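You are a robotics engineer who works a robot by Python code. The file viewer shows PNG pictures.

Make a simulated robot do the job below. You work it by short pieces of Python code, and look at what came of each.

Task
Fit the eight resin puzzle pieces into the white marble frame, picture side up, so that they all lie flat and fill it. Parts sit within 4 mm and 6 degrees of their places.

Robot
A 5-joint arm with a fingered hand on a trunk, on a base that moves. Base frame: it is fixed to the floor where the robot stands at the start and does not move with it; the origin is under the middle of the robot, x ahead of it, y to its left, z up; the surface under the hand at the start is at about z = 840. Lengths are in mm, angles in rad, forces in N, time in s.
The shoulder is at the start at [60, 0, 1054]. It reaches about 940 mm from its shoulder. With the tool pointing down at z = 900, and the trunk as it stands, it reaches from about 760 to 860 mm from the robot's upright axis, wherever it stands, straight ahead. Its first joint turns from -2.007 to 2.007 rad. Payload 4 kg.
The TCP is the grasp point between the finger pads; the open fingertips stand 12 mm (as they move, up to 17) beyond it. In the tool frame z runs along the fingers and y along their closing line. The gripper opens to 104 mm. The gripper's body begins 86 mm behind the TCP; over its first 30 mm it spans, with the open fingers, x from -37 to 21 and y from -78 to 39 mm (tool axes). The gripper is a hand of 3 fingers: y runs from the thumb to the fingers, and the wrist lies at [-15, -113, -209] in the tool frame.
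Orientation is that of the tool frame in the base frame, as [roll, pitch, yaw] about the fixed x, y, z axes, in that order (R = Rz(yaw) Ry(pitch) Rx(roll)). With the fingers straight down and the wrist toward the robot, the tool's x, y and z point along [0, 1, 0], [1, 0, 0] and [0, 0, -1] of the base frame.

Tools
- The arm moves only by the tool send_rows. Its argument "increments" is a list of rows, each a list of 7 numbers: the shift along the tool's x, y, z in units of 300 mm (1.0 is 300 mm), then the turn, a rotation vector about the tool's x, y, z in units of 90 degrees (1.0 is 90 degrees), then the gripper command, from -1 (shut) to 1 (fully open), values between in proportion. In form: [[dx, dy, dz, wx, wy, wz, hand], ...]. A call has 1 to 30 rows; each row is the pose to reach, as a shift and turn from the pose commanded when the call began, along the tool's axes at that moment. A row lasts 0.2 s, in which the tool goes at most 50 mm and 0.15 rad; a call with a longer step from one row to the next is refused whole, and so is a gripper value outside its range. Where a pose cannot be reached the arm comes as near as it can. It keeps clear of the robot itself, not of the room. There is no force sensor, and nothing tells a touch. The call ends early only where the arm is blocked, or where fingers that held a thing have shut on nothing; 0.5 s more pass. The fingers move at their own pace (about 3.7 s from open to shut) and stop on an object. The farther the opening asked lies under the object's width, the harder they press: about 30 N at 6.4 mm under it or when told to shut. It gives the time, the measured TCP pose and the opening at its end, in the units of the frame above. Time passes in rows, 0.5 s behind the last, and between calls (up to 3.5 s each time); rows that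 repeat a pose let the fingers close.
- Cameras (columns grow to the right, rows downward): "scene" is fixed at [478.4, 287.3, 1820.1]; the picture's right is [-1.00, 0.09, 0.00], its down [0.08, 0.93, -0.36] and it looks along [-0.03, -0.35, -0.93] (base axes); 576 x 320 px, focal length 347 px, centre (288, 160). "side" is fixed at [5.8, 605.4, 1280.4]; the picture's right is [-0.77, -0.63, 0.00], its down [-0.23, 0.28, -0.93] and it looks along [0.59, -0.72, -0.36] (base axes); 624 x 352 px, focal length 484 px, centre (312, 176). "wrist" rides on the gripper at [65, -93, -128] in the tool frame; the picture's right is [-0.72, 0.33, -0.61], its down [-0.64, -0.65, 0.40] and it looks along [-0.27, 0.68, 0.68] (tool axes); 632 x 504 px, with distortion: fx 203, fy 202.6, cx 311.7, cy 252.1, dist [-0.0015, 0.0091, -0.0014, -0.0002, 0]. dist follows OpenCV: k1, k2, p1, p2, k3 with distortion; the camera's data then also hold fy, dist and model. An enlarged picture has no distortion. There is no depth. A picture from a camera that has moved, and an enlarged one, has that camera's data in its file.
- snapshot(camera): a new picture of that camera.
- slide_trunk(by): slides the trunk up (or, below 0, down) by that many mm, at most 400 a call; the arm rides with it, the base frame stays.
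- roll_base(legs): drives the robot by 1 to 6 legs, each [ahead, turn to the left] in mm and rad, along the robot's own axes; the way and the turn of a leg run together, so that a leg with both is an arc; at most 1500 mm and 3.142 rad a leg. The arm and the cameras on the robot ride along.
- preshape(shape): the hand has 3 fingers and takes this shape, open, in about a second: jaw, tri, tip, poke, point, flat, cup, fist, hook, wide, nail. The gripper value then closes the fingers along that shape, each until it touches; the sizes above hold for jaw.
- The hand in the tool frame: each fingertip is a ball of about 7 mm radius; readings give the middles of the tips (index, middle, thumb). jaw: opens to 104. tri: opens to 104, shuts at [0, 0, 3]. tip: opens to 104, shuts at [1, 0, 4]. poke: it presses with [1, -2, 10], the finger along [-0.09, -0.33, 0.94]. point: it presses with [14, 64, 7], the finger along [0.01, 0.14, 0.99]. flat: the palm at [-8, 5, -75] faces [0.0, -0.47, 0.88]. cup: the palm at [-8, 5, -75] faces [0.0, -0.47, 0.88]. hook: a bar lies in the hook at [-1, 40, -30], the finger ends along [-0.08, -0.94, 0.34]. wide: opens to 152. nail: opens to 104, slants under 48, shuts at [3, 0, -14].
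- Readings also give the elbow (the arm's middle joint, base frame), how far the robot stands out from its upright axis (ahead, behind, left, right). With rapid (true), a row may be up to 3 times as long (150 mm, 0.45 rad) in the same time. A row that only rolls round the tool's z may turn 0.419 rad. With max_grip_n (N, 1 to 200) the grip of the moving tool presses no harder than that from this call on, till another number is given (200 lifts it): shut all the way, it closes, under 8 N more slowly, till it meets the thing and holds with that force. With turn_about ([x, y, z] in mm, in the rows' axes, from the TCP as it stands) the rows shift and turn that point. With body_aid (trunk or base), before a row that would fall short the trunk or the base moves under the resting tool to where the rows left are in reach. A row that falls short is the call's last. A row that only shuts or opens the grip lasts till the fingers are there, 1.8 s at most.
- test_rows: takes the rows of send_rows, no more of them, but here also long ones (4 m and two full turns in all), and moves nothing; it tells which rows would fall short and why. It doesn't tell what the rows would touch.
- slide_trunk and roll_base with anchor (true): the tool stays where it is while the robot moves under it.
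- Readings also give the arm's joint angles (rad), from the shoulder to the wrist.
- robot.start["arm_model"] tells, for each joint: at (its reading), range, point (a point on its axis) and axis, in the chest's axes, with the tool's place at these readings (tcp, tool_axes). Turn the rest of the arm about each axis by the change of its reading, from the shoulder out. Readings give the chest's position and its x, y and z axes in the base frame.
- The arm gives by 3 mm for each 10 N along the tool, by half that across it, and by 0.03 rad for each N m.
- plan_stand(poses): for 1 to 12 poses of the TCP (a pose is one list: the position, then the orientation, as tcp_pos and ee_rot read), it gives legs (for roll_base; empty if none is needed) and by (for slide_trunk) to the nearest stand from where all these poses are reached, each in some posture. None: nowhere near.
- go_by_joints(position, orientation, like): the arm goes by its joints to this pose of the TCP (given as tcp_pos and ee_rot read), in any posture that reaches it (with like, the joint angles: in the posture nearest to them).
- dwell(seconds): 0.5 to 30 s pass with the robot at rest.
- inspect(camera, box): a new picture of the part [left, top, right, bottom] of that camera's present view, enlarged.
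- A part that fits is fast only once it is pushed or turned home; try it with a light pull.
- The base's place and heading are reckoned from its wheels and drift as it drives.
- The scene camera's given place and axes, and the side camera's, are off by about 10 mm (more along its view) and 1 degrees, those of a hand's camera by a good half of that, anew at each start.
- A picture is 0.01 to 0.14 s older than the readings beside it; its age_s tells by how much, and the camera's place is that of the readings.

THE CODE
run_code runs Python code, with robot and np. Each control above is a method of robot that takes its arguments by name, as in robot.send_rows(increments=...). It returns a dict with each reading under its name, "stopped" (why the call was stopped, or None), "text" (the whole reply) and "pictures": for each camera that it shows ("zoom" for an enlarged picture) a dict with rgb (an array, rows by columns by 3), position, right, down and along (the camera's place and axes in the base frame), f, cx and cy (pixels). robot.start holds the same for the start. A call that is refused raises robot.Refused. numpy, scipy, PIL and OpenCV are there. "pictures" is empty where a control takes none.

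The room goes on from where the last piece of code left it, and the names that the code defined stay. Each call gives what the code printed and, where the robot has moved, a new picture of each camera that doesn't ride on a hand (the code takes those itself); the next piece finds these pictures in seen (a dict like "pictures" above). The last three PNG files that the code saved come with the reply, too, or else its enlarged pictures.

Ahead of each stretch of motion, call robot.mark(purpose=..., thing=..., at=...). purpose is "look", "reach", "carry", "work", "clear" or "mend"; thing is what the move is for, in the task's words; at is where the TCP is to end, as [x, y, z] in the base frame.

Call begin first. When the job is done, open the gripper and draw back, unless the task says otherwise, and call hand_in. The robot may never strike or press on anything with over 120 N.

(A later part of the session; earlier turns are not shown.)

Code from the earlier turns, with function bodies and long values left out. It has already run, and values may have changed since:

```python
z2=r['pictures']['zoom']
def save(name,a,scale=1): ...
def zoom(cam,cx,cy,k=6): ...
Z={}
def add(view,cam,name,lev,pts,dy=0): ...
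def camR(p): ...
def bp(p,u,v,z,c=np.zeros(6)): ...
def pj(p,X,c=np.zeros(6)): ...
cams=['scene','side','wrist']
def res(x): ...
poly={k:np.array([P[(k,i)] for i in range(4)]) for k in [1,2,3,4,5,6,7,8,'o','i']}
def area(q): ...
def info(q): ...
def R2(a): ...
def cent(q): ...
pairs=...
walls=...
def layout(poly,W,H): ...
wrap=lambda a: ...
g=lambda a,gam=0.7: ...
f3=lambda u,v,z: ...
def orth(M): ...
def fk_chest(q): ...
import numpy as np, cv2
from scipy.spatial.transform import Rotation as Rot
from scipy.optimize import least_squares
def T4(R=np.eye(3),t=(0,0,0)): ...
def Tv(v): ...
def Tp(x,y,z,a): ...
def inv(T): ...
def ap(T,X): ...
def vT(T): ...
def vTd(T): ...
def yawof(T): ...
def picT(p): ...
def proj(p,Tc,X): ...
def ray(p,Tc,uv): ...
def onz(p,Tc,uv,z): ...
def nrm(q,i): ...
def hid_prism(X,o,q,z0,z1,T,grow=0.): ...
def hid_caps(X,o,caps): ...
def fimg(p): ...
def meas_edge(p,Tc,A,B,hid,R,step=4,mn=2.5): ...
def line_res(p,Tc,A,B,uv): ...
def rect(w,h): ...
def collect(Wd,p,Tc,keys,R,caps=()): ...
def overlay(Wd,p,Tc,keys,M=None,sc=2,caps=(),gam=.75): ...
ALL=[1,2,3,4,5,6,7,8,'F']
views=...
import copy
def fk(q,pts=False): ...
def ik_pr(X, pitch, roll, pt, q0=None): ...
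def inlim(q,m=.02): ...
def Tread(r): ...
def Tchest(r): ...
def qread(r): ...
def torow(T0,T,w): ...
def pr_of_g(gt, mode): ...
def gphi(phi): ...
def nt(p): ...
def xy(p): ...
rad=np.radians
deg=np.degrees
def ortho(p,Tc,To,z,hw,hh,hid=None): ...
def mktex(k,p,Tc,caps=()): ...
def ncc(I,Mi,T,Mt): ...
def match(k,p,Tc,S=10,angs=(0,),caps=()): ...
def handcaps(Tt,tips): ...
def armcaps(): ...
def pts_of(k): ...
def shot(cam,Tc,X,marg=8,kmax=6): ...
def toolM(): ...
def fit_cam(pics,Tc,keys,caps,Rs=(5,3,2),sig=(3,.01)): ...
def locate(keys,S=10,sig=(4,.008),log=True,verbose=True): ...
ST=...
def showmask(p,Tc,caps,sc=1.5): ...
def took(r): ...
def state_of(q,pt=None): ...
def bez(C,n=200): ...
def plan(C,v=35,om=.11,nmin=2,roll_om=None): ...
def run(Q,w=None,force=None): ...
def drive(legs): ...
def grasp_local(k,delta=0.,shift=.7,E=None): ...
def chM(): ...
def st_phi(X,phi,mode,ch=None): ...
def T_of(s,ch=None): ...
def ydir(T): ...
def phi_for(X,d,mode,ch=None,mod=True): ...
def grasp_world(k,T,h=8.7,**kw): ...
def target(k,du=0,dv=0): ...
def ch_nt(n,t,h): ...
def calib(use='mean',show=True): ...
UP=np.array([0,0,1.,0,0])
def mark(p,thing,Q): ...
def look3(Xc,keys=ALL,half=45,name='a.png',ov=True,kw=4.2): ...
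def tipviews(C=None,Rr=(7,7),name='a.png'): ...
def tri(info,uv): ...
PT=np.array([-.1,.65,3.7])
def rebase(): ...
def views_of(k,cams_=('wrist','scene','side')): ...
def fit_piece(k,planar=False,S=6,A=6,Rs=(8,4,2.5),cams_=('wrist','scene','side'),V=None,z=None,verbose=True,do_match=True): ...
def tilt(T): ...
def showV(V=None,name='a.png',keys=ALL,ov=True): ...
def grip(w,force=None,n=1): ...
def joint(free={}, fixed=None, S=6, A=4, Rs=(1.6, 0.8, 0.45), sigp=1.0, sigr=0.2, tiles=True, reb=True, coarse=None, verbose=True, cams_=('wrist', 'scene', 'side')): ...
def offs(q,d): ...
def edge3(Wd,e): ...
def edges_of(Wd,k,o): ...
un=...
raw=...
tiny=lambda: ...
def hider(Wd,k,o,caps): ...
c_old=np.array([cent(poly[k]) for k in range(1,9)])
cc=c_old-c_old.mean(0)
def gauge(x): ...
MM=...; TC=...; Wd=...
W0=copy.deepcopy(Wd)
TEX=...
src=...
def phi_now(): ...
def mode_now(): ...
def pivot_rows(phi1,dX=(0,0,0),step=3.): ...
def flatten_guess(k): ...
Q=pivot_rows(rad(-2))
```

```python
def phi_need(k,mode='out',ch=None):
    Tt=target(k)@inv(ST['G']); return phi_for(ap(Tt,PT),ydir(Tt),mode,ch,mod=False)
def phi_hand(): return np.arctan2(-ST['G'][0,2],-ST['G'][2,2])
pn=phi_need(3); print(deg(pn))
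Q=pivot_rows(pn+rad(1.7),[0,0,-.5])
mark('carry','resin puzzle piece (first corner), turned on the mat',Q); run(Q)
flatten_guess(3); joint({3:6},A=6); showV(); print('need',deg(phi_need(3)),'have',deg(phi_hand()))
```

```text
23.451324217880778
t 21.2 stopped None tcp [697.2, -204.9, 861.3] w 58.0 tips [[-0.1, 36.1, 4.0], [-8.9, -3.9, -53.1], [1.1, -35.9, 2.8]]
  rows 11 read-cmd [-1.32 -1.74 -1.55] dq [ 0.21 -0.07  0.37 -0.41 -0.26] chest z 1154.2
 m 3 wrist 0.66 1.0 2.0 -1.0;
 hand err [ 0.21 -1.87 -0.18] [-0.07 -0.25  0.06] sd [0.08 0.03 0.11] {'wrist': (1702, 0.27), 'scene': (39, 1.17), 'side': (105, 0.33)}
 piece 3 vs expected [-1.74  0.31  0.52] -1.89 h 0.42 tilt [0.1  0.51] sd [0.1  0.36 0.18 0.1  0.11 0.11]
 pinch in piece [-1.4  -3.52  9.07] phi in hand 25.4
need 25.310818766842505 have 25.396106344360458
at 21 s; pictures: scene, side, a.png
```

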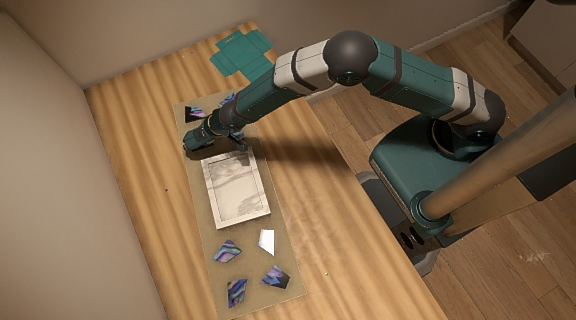

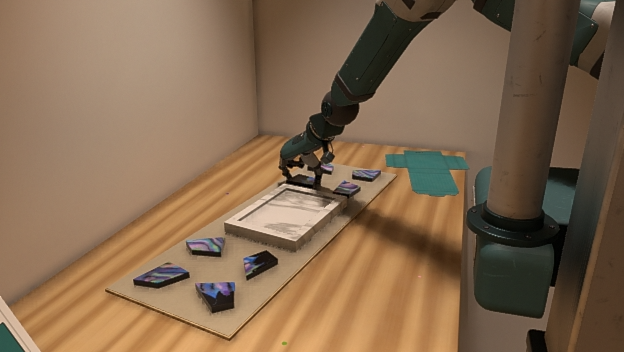

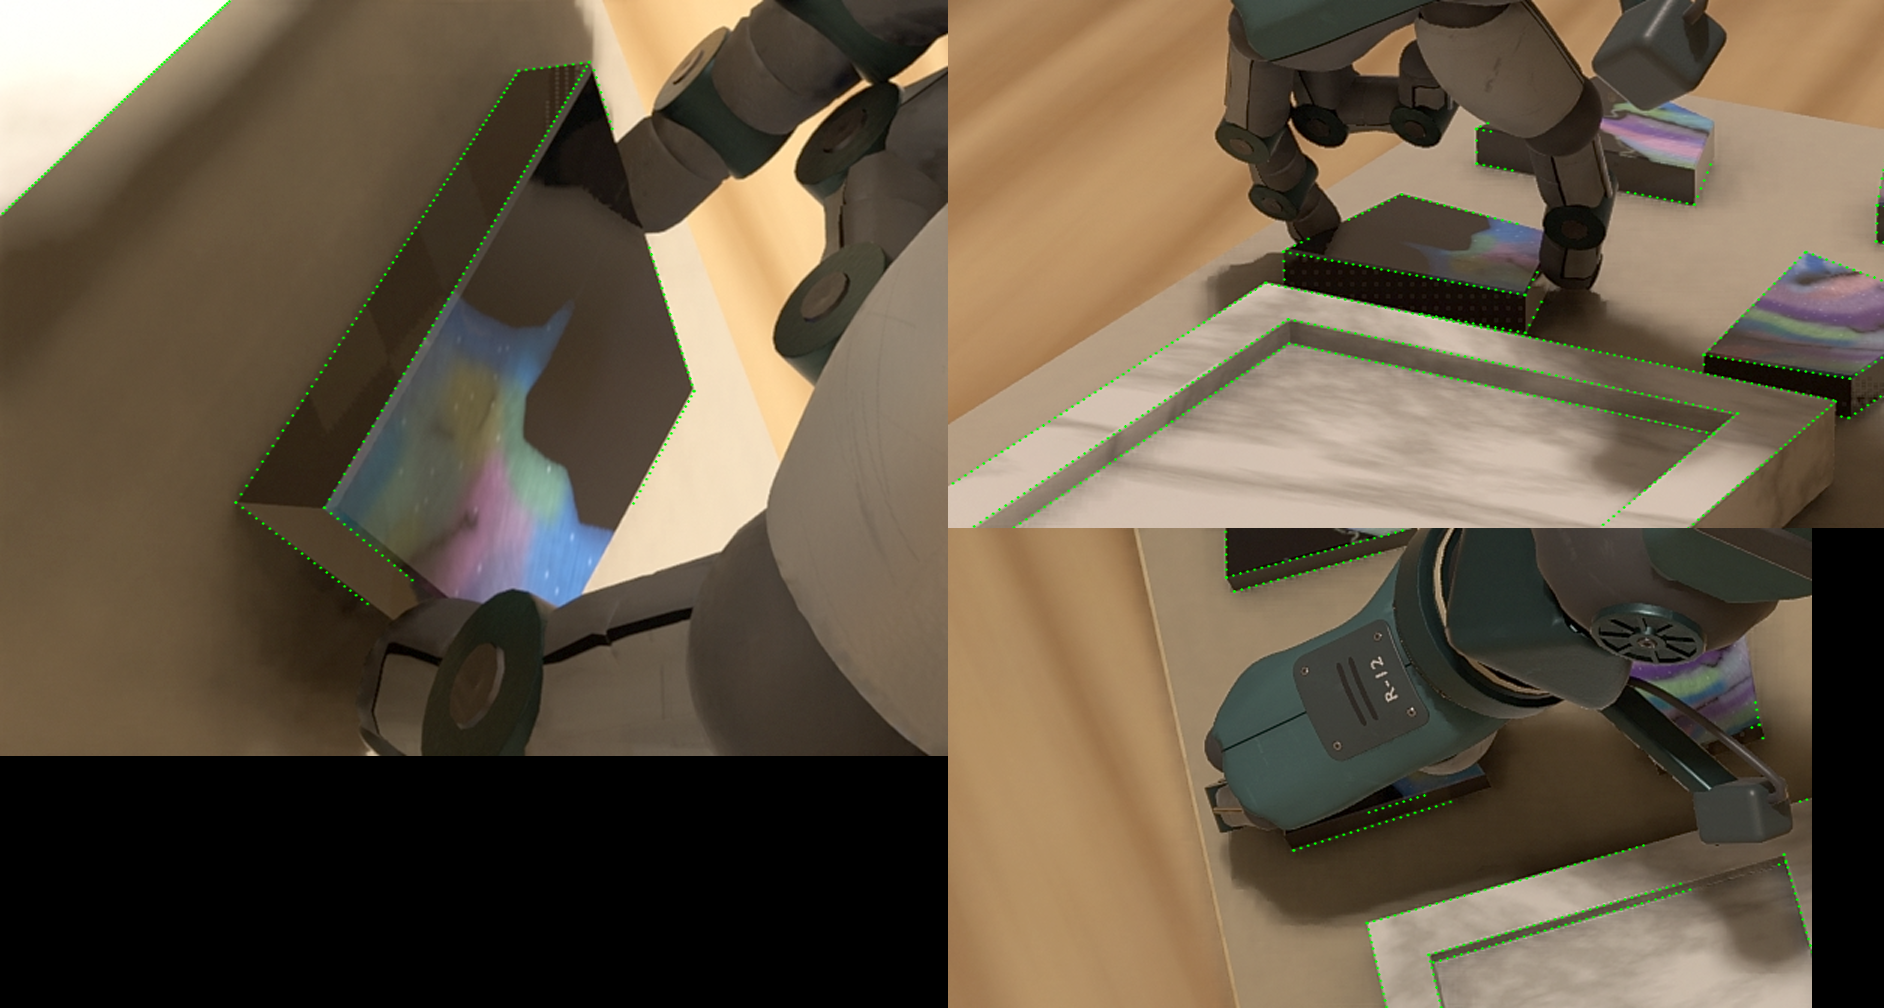

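```python
s=open('jt.py').read()
s=s.replace("if len(w)>=4: E.append((cam,p,e,uv,w/np.sqrt","if k!='F' and e[1]=='t' and R>.6 and (ap(inv(Wd['T'][k]),Tc[:3,3])[:2]-Wd['shape'][k][e[2]])@nrm(Wd['shape'][k],e[2])>0: w=w*.35\n                    if k==h and e[1]=='b': w=w*2\n                    if len(w)>=4: E.append((cam,p,e,uv,w/np.sqrt").replace("Rs=(1.6,.8,.45)","Rs=(2,1.2,.7,.4)")
open('jt.py','w').write(s); exec(s)
s=open('loc.py').read().replace("(A([-2,-42,-112.]),A([0,15,-88.]),27,25)]","(A([-2,-42,-112.]),A([0,15,-88.]),27,25),(A([8,-42,-116.]),A([9,12,-92.]),22,20)]"); open('loc.py','w').write(s); exec(s)
src=r'''
def st_piece(k,T,wt=(1,.25)):
    # arm state that brings the held piece nearest to pose T: place and yaw exact, tilt across the pinch exact, tilt about it free
    c=np.r_[cent(Wd['shape'][k]),2.]; ch=chM(); off=ST.get('offR',np.eye(4))
    def f(q):
        P=ch@fk(q)@off@ST['G']; y=(ch@fk(q))[:3,1]; w=np.cross(T[:3,2],P[:3,2])
        return np.r_[ap(P,c)-ap(T,c),50*wrap(yawof(P@inv(T))),50*wt[0]*w@np.cross(y,[0,0,1]),50*wt[1]*w@y]
    Tt=T@inv(ST['G']); s=st_phi(ap(Tt,PT),phi_hand(),ST.get('pmode','out'))
    return state_of(least_squares(f,ik_pr(s[:3],s[3],s[4],PT)).x)
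def rebase():
    A=ST['cmd']; M=ST['Tt']; B=Tp(0,0,0,yawof(M@inv(A))); B[:3,3]=ap(M,PT)-ap(B@A,PT); ST['B']=B; ST['offR']=inv(B@A)@M
def inframe(k,z=0): return ap(inv(Wd['T']['F'])@Wd['T'][k],np.c_[Wd['shape'][k],np.full(4,z)])
PLACED=[]
def report(k):
    T=Wd['T'][k]; c=np.r_[cent(Wd['shape'][k]),0]; Fi=inv(Wd['T']['F']); d=ap(Fi@T,c)-ap(Fi@target(k),c); q=inframe(k); out=[]
    for (a,i),n in walls:
        if a==k: out.append(('wall%+d%+d'%n,((Wd['iw'] if n[0] else Wd['ih'])/2-q[[i,(i+1)%4],:2]@n).round(2).tolist()))
    for A,B in pairs+[p[::-1] for p in pairs]:
        if A[0]==k and B[0] in PLACED:
            o=inframe(B[0])[:,:2]; out.append((B[0],((q[[A[1],(A[1]+1)%4],:2]-o[B[1]])@nrm(o,B[1])).round(2).tolist()))
    print('P%d off nominal'%k,d,'yaw %.2f'%deg(yawof(T@inv(target(k)))),'corner h',q[:,2]-Wd['fl'],'gaps',out)
def up(T,h): return Tp(0,0,h,0)@T
'''
open('pl.py','w').write(src); exec(src)
joint({3:6},S=0); print('need',deg(phi_need(3)),'have',deg(phi_hand()))
s0=state_of(ST['q']); s1=st_piece(3,up(target(3),10.5))
Q=plan([s0+UP*55,s1+UP*28,s1],v=20)
mark('carry','resin puzzle piece (first corner)',Q); run(Q)
joint({3:6}); report(3); showV()
```

```text
hand err [-0.67  0.12  0.67] [-0.21 -0.19  0.  ] sd [0.05 0.03 0.06] {'wrist': (2008, 0.17), 'scene': (17, 0.43), 'side': (103, 0.11)}
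 piece 3 vs expected [ 0.48 -0.44 -0.17] 0.44 h 0.25 tilt [-0.02  0.16] sd [0.07 0.26 0.14 0.07 0.08 0.07]
 pinch in piece [-1.55 -2.28  9.89] phi in hand 25.39
need 24.847898078401744 have 25.393745659678125
t 23.7 stopped None tcp [641.4, -105.9, 887.6] w 58.0 tips [[-0.1, 36.1, 4.0], [-8.9, -3.9, -53.1], [0.4, -36.7, 2.8]]
  rows 10 read-cmd [-1.18 -1.74 -0.84] dq [ 0.09  0.01  0.06  0.15 -0.29] chest z 1154.2
 m 3 wrist 0.73 0.0 1.5 4.0;
 hand err [ 0.25 -0.09 -0.51] [-0.18  0.18  0.03] sd [0.06 0.04 0.03] {'wrist': (2511, 0.25), 'scene': (0, 0.0), 'side': (122, 0.22)}
 piece 3 vs expected [ 0.88 -1.24 -1.03] 0.28 h 24.83 tilt [-5.69  0.24] sd [0.09 0.25 0.15 0.07 0.1  0.08]
 pinch in piece [-1.5  -2.06 10.19] phi in hand 19.33
P3 off nominal [ 0.58 -1.34  9.5 ] yaw 0.28 corner h [12.36 11.32  7.25  7.51] gaps [('wall+1+0', [0.11, -0.06]), ('wall+0-1', [-0.38, -0.78])]
at 24 s; pictures: scene, side, a.png
```

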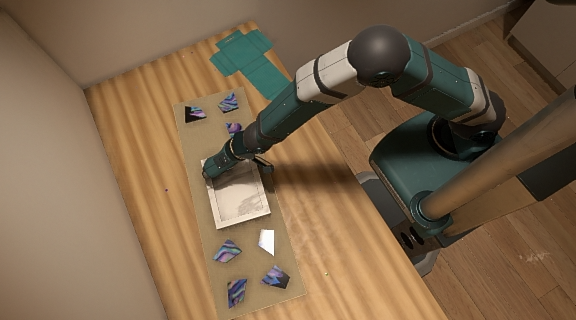

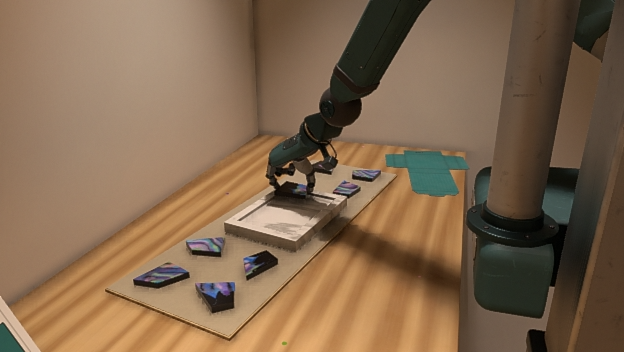

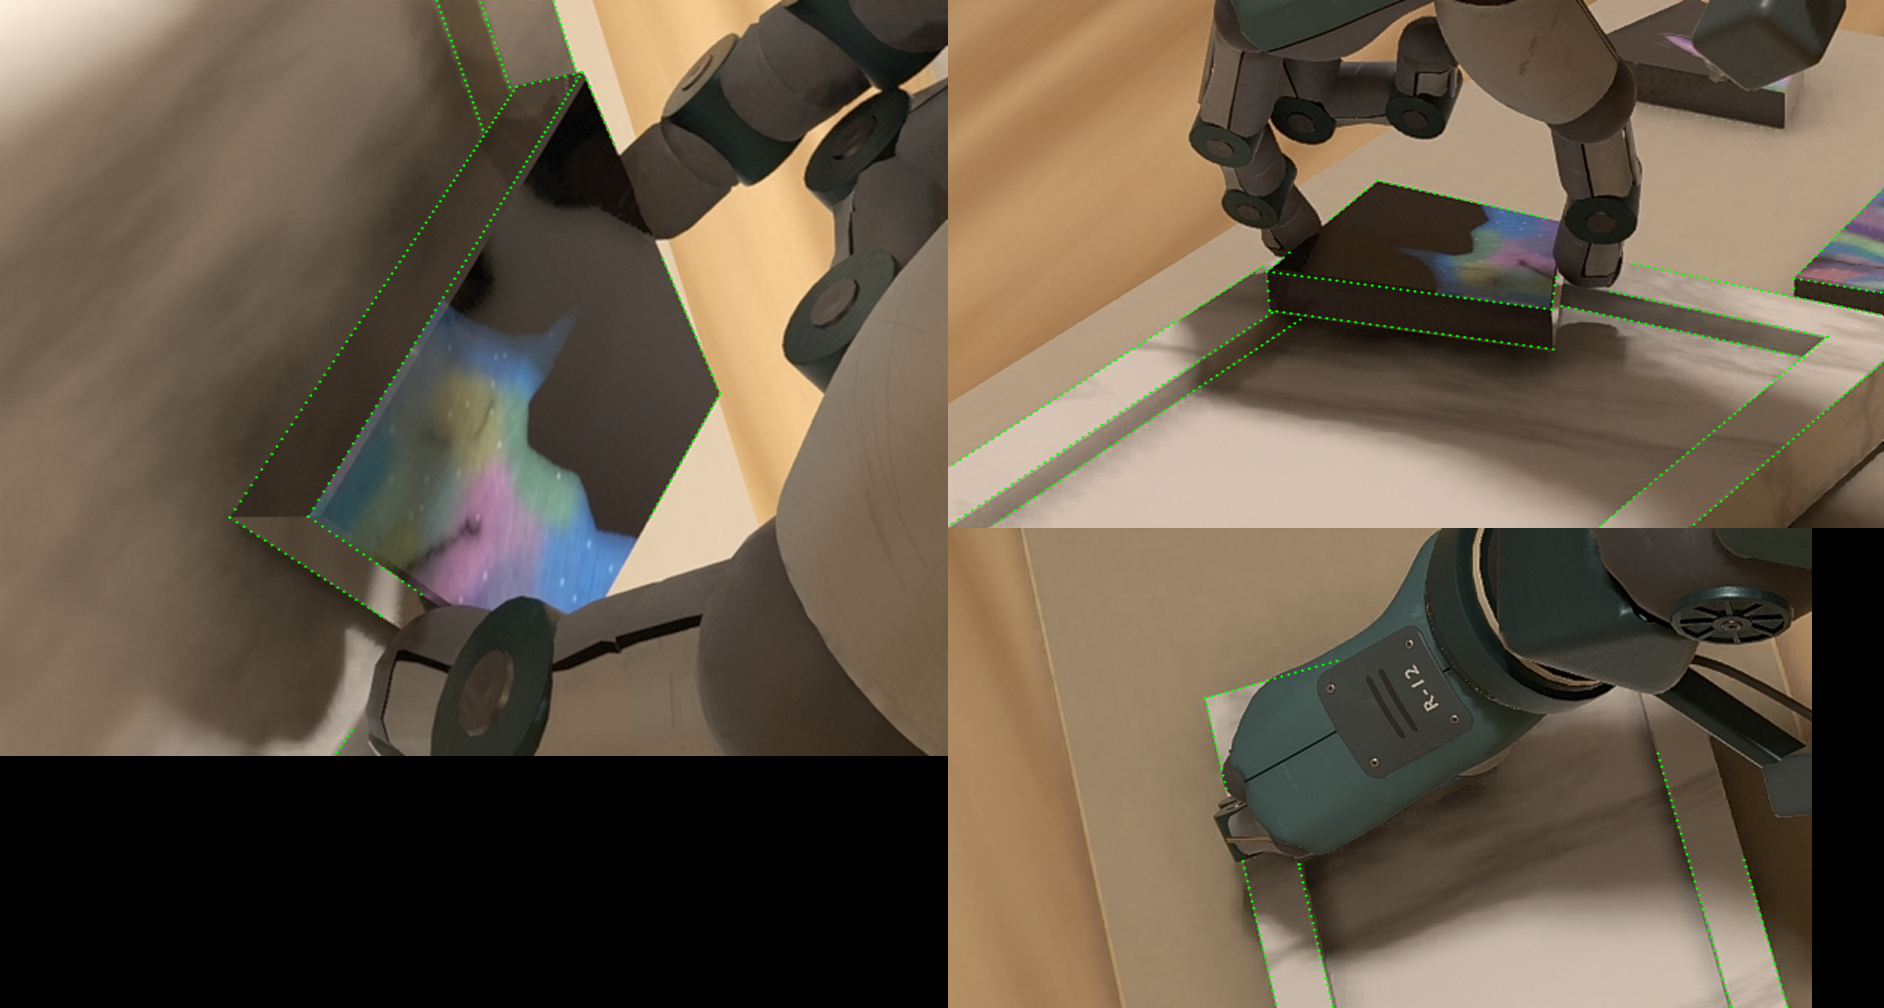

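```python
joint({3:6},S=0); report(3); showV()
```

```text
hand err [ 0.    0.01 -0.  ] [-0.18  0.19 -0.  ] sd [0.06 0.04 0.03] {'wrist': (2504, 0.25), 'scene': (0, 0.0), 'side': (123, 0.24)}
 piece 3 vs expected [ 0.03  0.   -0.01] 0.01 h 24.82 tilt [-5.69  0.22] sd [0.09 0.25 0.16 0.07 0.1  0.08]
 pinch in piece [-1.5  -2.03 10.19] phi in hand 19.33
P3 off nominal [ 0.61 -1.35  9.49] yaw 0.29 corner h [12.35 11.31  7.23  7.51] gaps [('wall+1+0', [0.09, -0.09]), ('wall+0-1', [-0.38, -0.79])]
at 24 s; pictures: a.png
```

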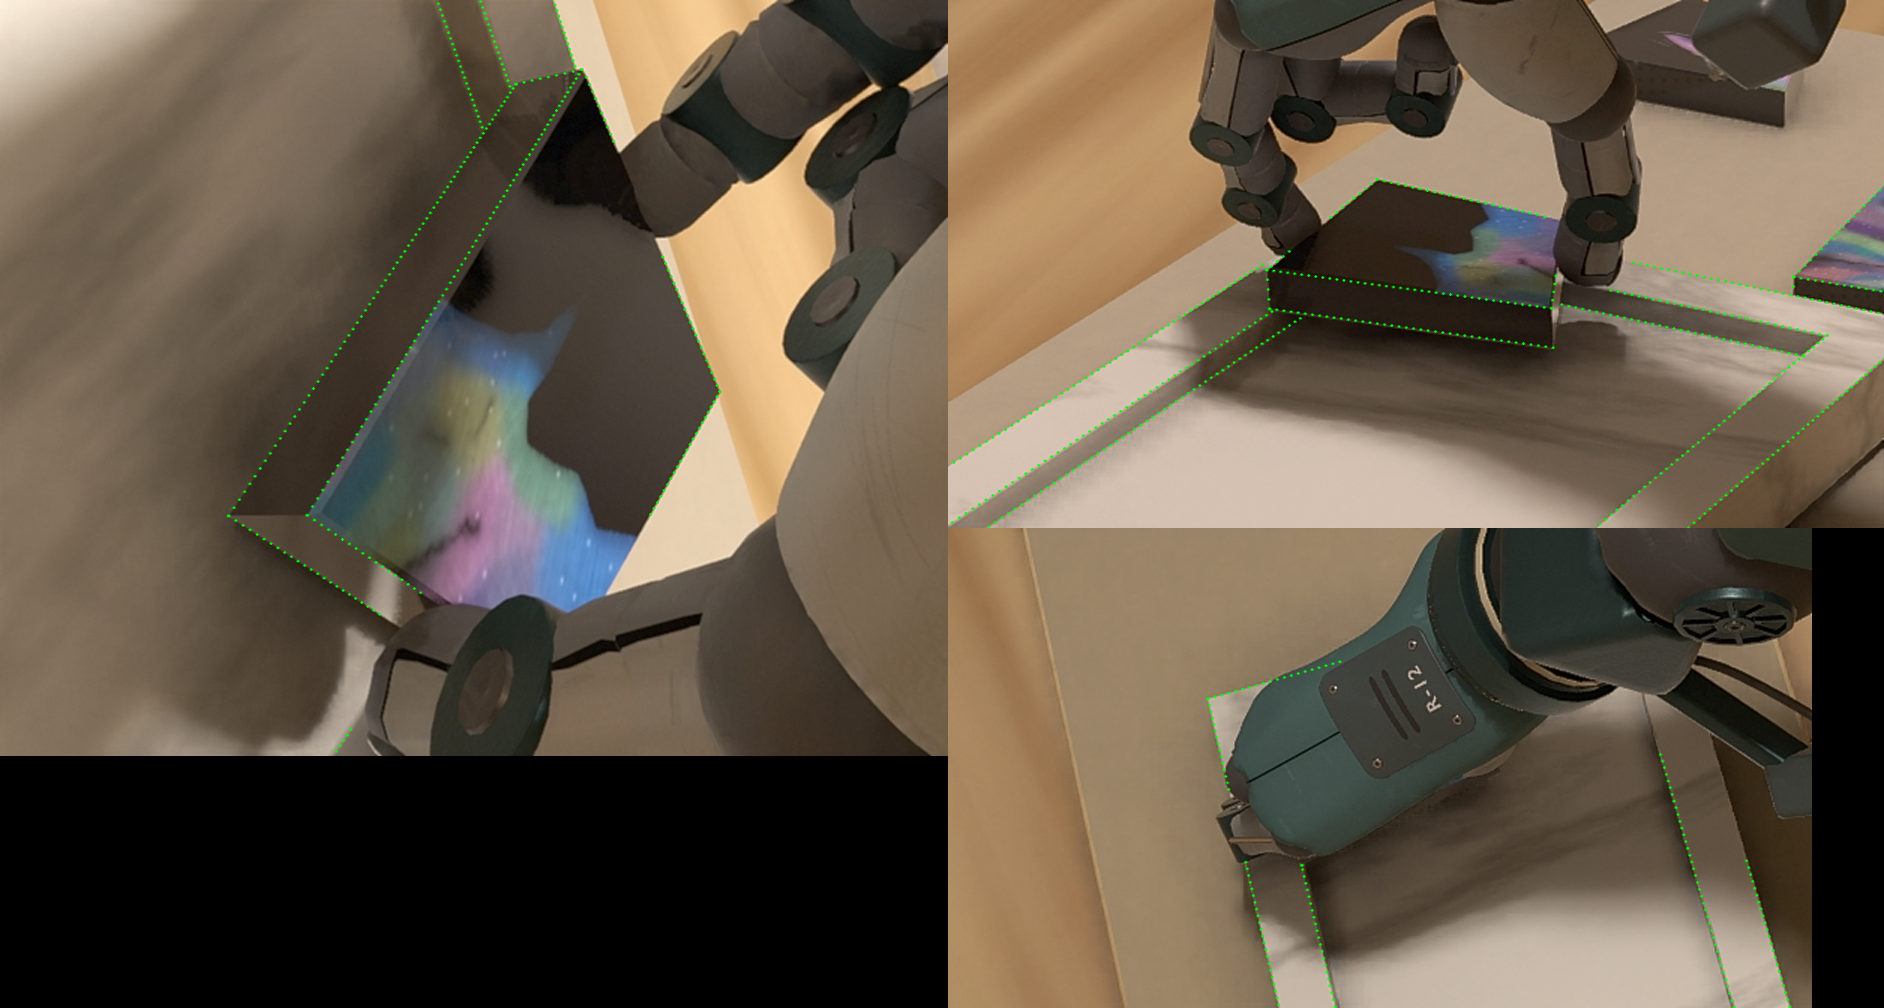

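```python
def lower(k,du,dv,h,thing,dyaw=0,v=3):
    T=target(k,du,dv); c=ap(T,np.r_[cent(Wd['shape'][k]),0]); T=Tp(*c,rad(dyaw))@Tp(*-c,0)@T
    s0=state_of(ST['q']); s1=st_piece(k,up(T,h),wt=(1,.05)); m=s1.copy(); m[2]=s0[2]
    Q=plan([m,s1],v=v); mark('carry',thing,Q); run(Q)
def tipsh():
    L=ap(inv(Wd['T']['F'])@toolM(),[[0,ST['r']['gripper_width']/2+7.6,4.1],[0,-ST['r']['gripper_width']/2-7.6,3.1]]); L[:,2]-=Wd['fl']+np.array([6.7,8]); print('tip bottoms (index, thumb) u,v,h',L.ravel())
tipsh()
lower(3,.15,.15,4.1,'resin puzzle piece (first corner)')
joint({3:6},S=0); report(3); tipsh(); showV()
```

```text
tip bottoms (index, thumb) u,v,h [ 66.24 -59.7   12.71  -4.73 -77.65  12.43]
t 25.0 stopped None tcp [642.3, -104.9, 883.8] w 50.5 tips [[-0.9, 31.9, 4.1], [-8.9, -3.9, -53.1], [-0.7, -32.8, 2.6]]
  rows 4 read-cmd [ 0.39 -1.87  0.75] dq [ 0.1  -0.17  0.05  0.17 -0.05] chest z 1154.3

 hand err [-0.02  0.63  1.01] [ 0.04  0.14 -0.18] sd [0.07 0.04 0.03] {'wrist': (2393, 0.28), 'scene': (0, 0.0), 'side': (50, 0.86)}
 piece 3 vs expected [-1.07  0.98  0.34] -1.59 h 19.78 tilt [-2.95 -5.22] sd [0.17 0.46 0.32 0.13 0.19 0.17]
 pinch in piece [-0.27 -3.44 10.79] phi in hand 21.6
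P3 off nominal [-0.62  1.16  4.45] yaw -1.86 corner h [7.99 2.78 0.05 6.77] gaps [('wall+1+0', [0.48, 2.18]), ('wall+0-1', [0.95, 2.44])]
tip bottoms (index, thumb) u,v,h [ 62.34 -59.02   8.54  -1.5  -74.57   7.84]
at 25 s; pictures: scene, side, a.png
```

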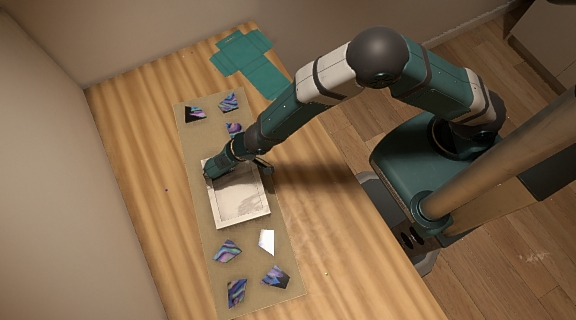

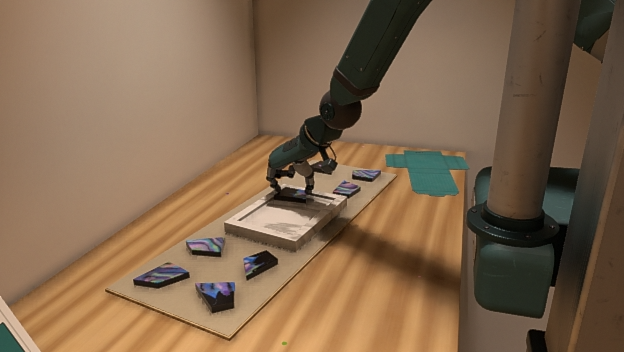

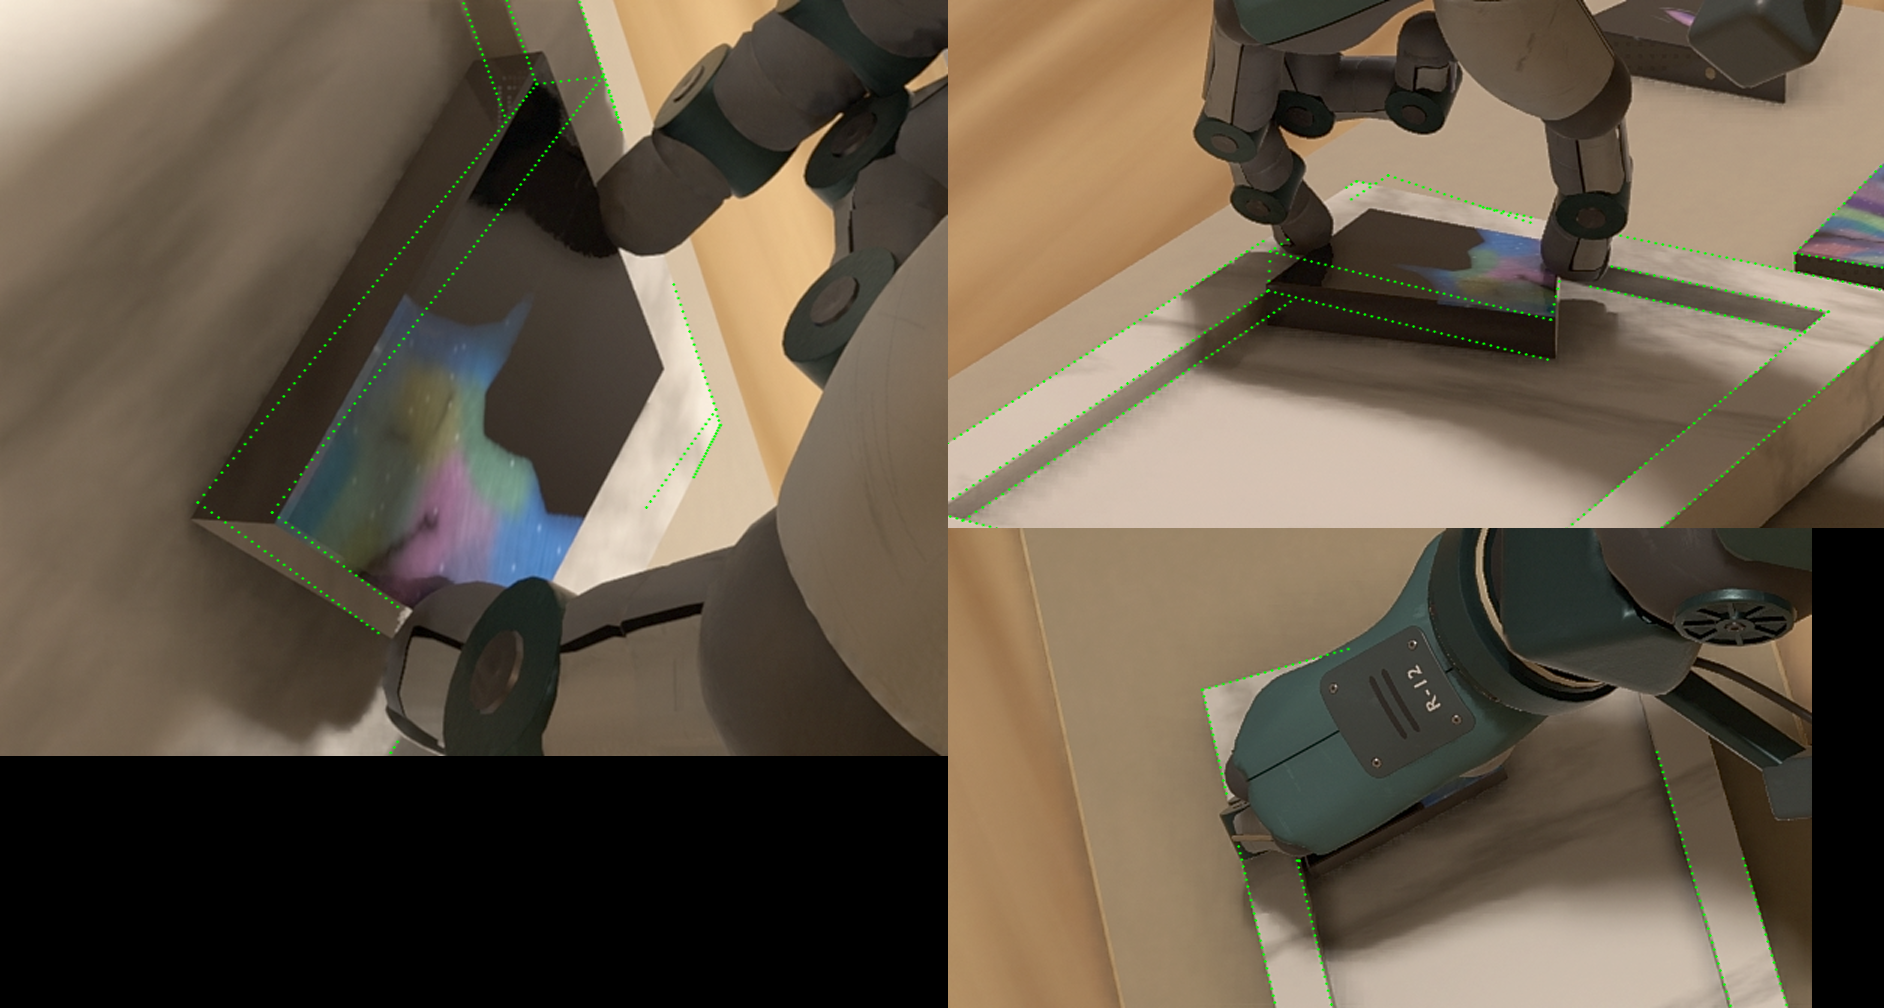

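```python
ST['held']=None; Wd['T'][3]=target(3,0,.5)
joint({3:3},S=4,A=3); report(3); joint({3:6},S=0,Rs=(.7,.4)); report(3); tipsh(); showV()
```

```text
m 3 wrist 0.69 2.5 2.0 3.0;
 hand err [-0.01 -0.02  0.  ] [0.05 0.14 0.  ] sd [0.06 0.04 0.03] {'wrist': (2490, 0.32), 'scene': (5, 1.28), 'side': (124, 0.28)}
 piece 3 vs expected [-0.82  2.54  0.  ] 3.2 h 15.34 tilt [0. 0.] sd [0.11 0.14 0.13]
P3 off nominal [-0.3   3.16  0.  ] yaw 3.20 corner h [-0. -0. -0. -0.] gaps [('wall+1+0', [2.42, -0.34]), ('wall+0-1', [5.5, 2.54])]

 hand err [ 0.    0.04 -0.01] [ 0.04  0.16 -0.  ] sd [0.06 0.04 0.03] {'wrist': (2616, 0.25), 'scene': (5, 0.23), 'side': (122, 0.14)}
 piece 3 vs expected [-1.13  0.8   0.66] -0.45 h 16.00 tilt [-0.09  0.17] sd [0.1  0.26 0.14 0.07 0.08 0.09]
P3 off nominal [-1.26  4.16  0.66] yaw 2.75 corner h [0.64 0.77 0.74 0.53] gaps [('wall+1+0', [3.15, 0.78]), ('wall+0-1', [6.26, 3.71])]
tip bottoms (index, thumb) u,v,h [ 62.34 -59.     8.52  -1.5  -74.54   7.84]
at 25 s; pictures: a.png
```

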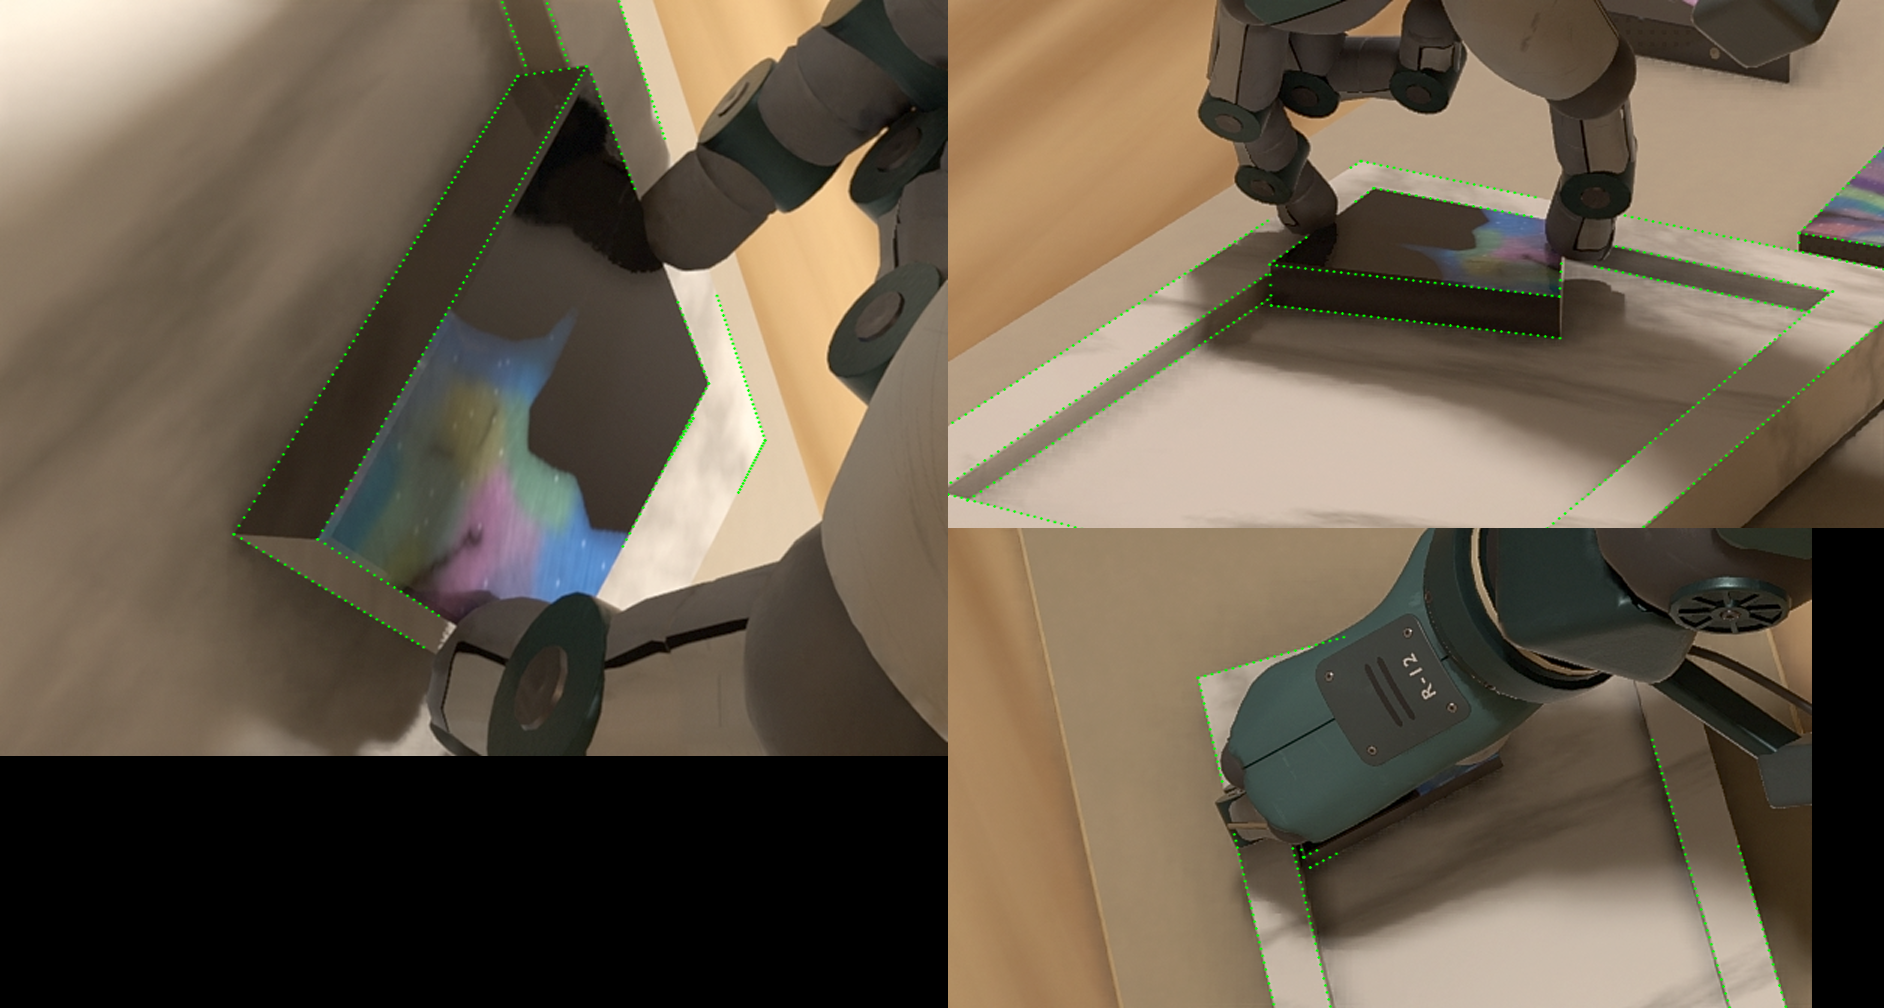

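```python
Wd['fv']=Wd['fl']; Wd['fl']=16.0
s=open('ed.py').read().replace("else Wd['fl']","else Wd['fv']"); open('ed.py','w').write(s); exec(s)
ST['held']=3; ST['G']=inv(toolM())@Wd['T'][3]; print(ap(inv(ST['G']),PT))
def fdir(du,dv,dz=0): return Wd['T']['F'][:3,:3]@np.array([du,dv,dz],float)
Q=pivot_rows(phi_now()-rad(2.6),fdir(2.0,-5.0,-1.0),step=.7)
mark('carry','resin puzzle piece (first corner), slid into its corner',Q); run(Q)
Tprev=Wd['T'][3].copy(); ST['held']=None; Wd['T'][3]=target(3,0,1)
joint({3:3},S=5,A=4); report(3); tipsh(); print('pinch in piece',ap(inv(Wd['T'][3])@toolM(),PT)); showV()
```

```text
[-3.08 -4.49 14.81]
t 26.2 stopped None tcp [643.9, -108.3, 883.0] w 41.5 tips [[0.1, 25.0, 2.5], [-8.9, -3.9, -53.1], [-0.7, -27.9, 2.1]]
  rows 5 read-cmd [-1.08 -0.68  0.87] dq [-0.03 -0.31  0.38 -0.42 -0.25] chest z 1153.3
 m 3 wrist 0.63 1.0 5.0 3.0;
 hand err [-0.33  1.3   1.62] [-0.19 -0.3   0.32] sd [0.06 0.05 0.03] {'wrist': (2580, 0.32), 'scene': (65, 0.17), 'side': (130, 0.34)}
 piece 3 vs expected [-1.52  2.47  0.  ] 2.23 h 16.00 tilt [0. 0.] sd [0.08 0.09 0.08]
P3 off nominal [-1.01  3.72  0.  ] yaw 2.23 corner h [0. 0. 0. 0.] gaps [('wall+1+0', [2.64, 0.73]), ('wall+0-1', [5.55, 3.46])]
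tip bottoms (index, thumb) u,v,h [ 60.17 -64.94   8.43   4.52 -75.87   7.85]
pinch in piece [-4.71 -7.72 15.44]
at 26 s; pictures: scene, side, a.png
```

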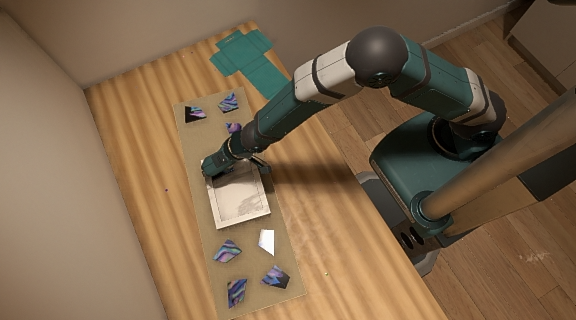

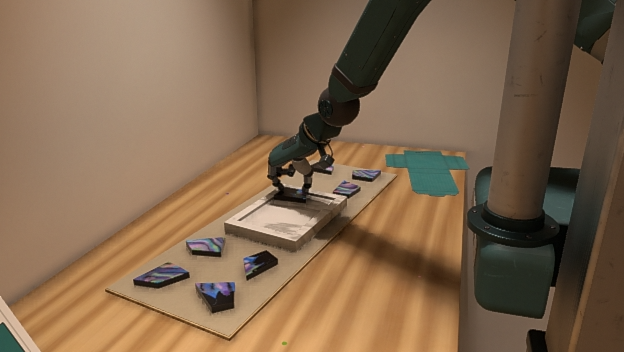

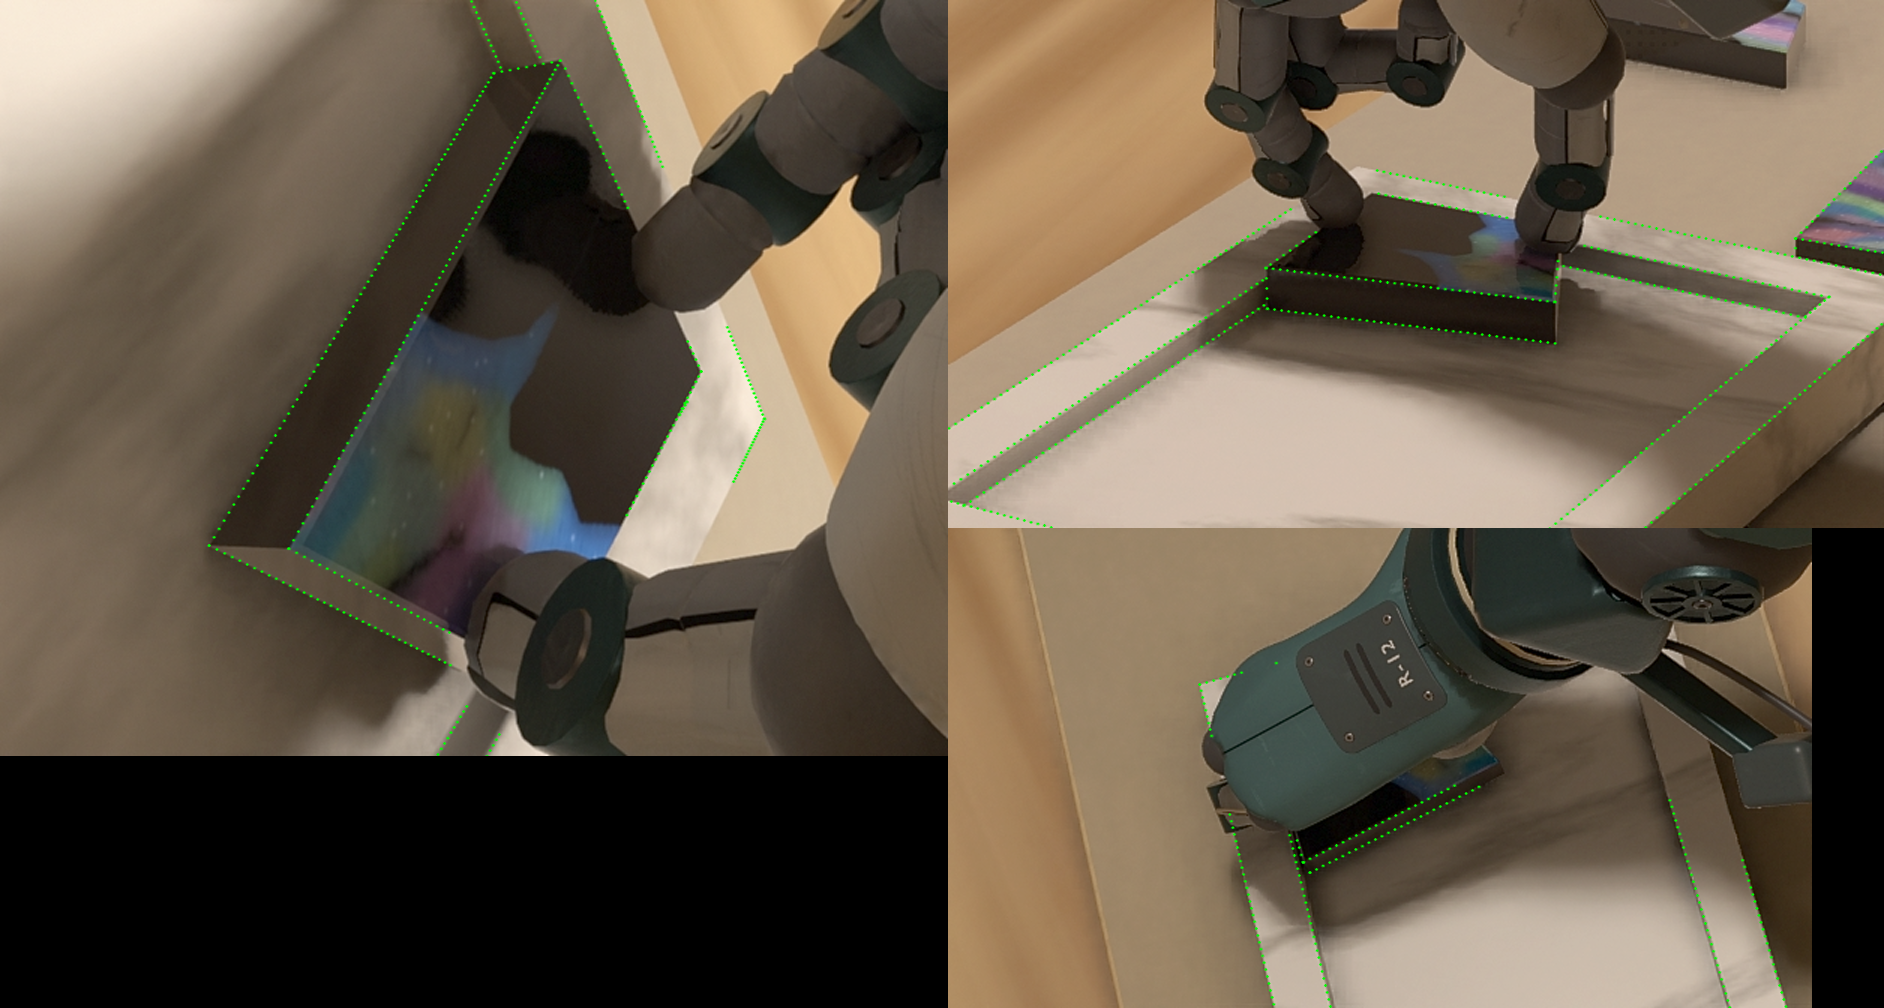

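```python
def st_dir(X,d,mode='out'): return st_phi(X,phi_for(X,d,mode),mode)
def plan_multi(segs):
    q0=ST['q'].copy(); Q=[]
    try:
        for C,kw in segs: Q+=plan(C,**kw); ST['q']=Q[-1]
    finally: ST['q']=q0
    return Q
T=target(3,.6,-.6); q=Wd['shape'][3]; n=nrm(q,2); e=(q[3]-q[2])/np.linalg.norm(q[3]-q[2]); m=(q[2]+q[3])/2+1.5*e
ti,tt=ap(T,[[*(m+18*e+6.7*n),9.8],[*(m-18*e+8*n),9.8]]); Xe=(ti+tt)/2+fdir(.4,-.9); d=np.arctan2(*(ti-tt)[1::-1])
Xs=Xe+fdir(-3.2,9.0); print(ap(inv(Wd['T']['F']),[ti,tt]),deg(phi_for(Xe,d,'out')))
s0=state_of(ST['q']); s1=st_dir(Xs,d); s1b=st_dir(Xs+fdir(-1,5),d)
Q=plan([s0+UP*14,s1b+UP*22,s1b+UP*10,s1],v=10)
mark('mend','resin puzzle piece (first corner), push it into the corner',Q); run(Q,np.r_[46,44,np.linspace(40,22,len(Q)-2)])
joint({3:3},S=3,A=2); report(3); tipsh(); print(ap(inv(Wd['T']['F']),[Xs,ap(toolM(),PT)])); showV()
```

```text
[[ 43.76 -36.02  25.8 ]
 [  8.05 -40.78  25.8 ]] 16.335920917822964
t 28.4 stopped None tcp [627.7, -70.4, 875.4] w 23.7 tips [[0.5, 16.8, 3.6], [-8.6, -3.4, -48.0], [0.8, -17.9, 2.6]]
  rows 9 read-cmd [-0.23 -0.03 -1.23] dq [ 0.06 -0.06  0.19 -0.35  0.07] chest z 1153.9
 m 3 wrist -1.0 -3.0 -3.0 -2.0;
 hand err [ 0.68 -0.78 -2.09] [ 0.02 -0.13 -0.29] sd [0.14 0.07 0.07] {'wrist': (1936, 0.73), 'scene': (28, 0.25), 'side': (55, 0.25)}
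 piece 3 vs expected [0.16 0.07 0.  ] -0.08 h 16.00 tilt [0. 0.] sd [0.1  0.1  0.11]
P3 off nominal [-0.84  3.76  0.  ] yaw 2.15 corner h [0. 0. 0. 0.] gaps [('wall+1+0', [2.44, 0.59]), ('wall+0-1', [5.54, 3.52])]
tip bottoms (index, thumb) u,v,h [ 42.27 -28.83   0.64   3.65 -33.5    0.21]
[[ 23.1  -30.3   25.8 ]
 [ 23.62 -31.21  23.71]]
at 28 s; pictures: scene, side, a.png
```

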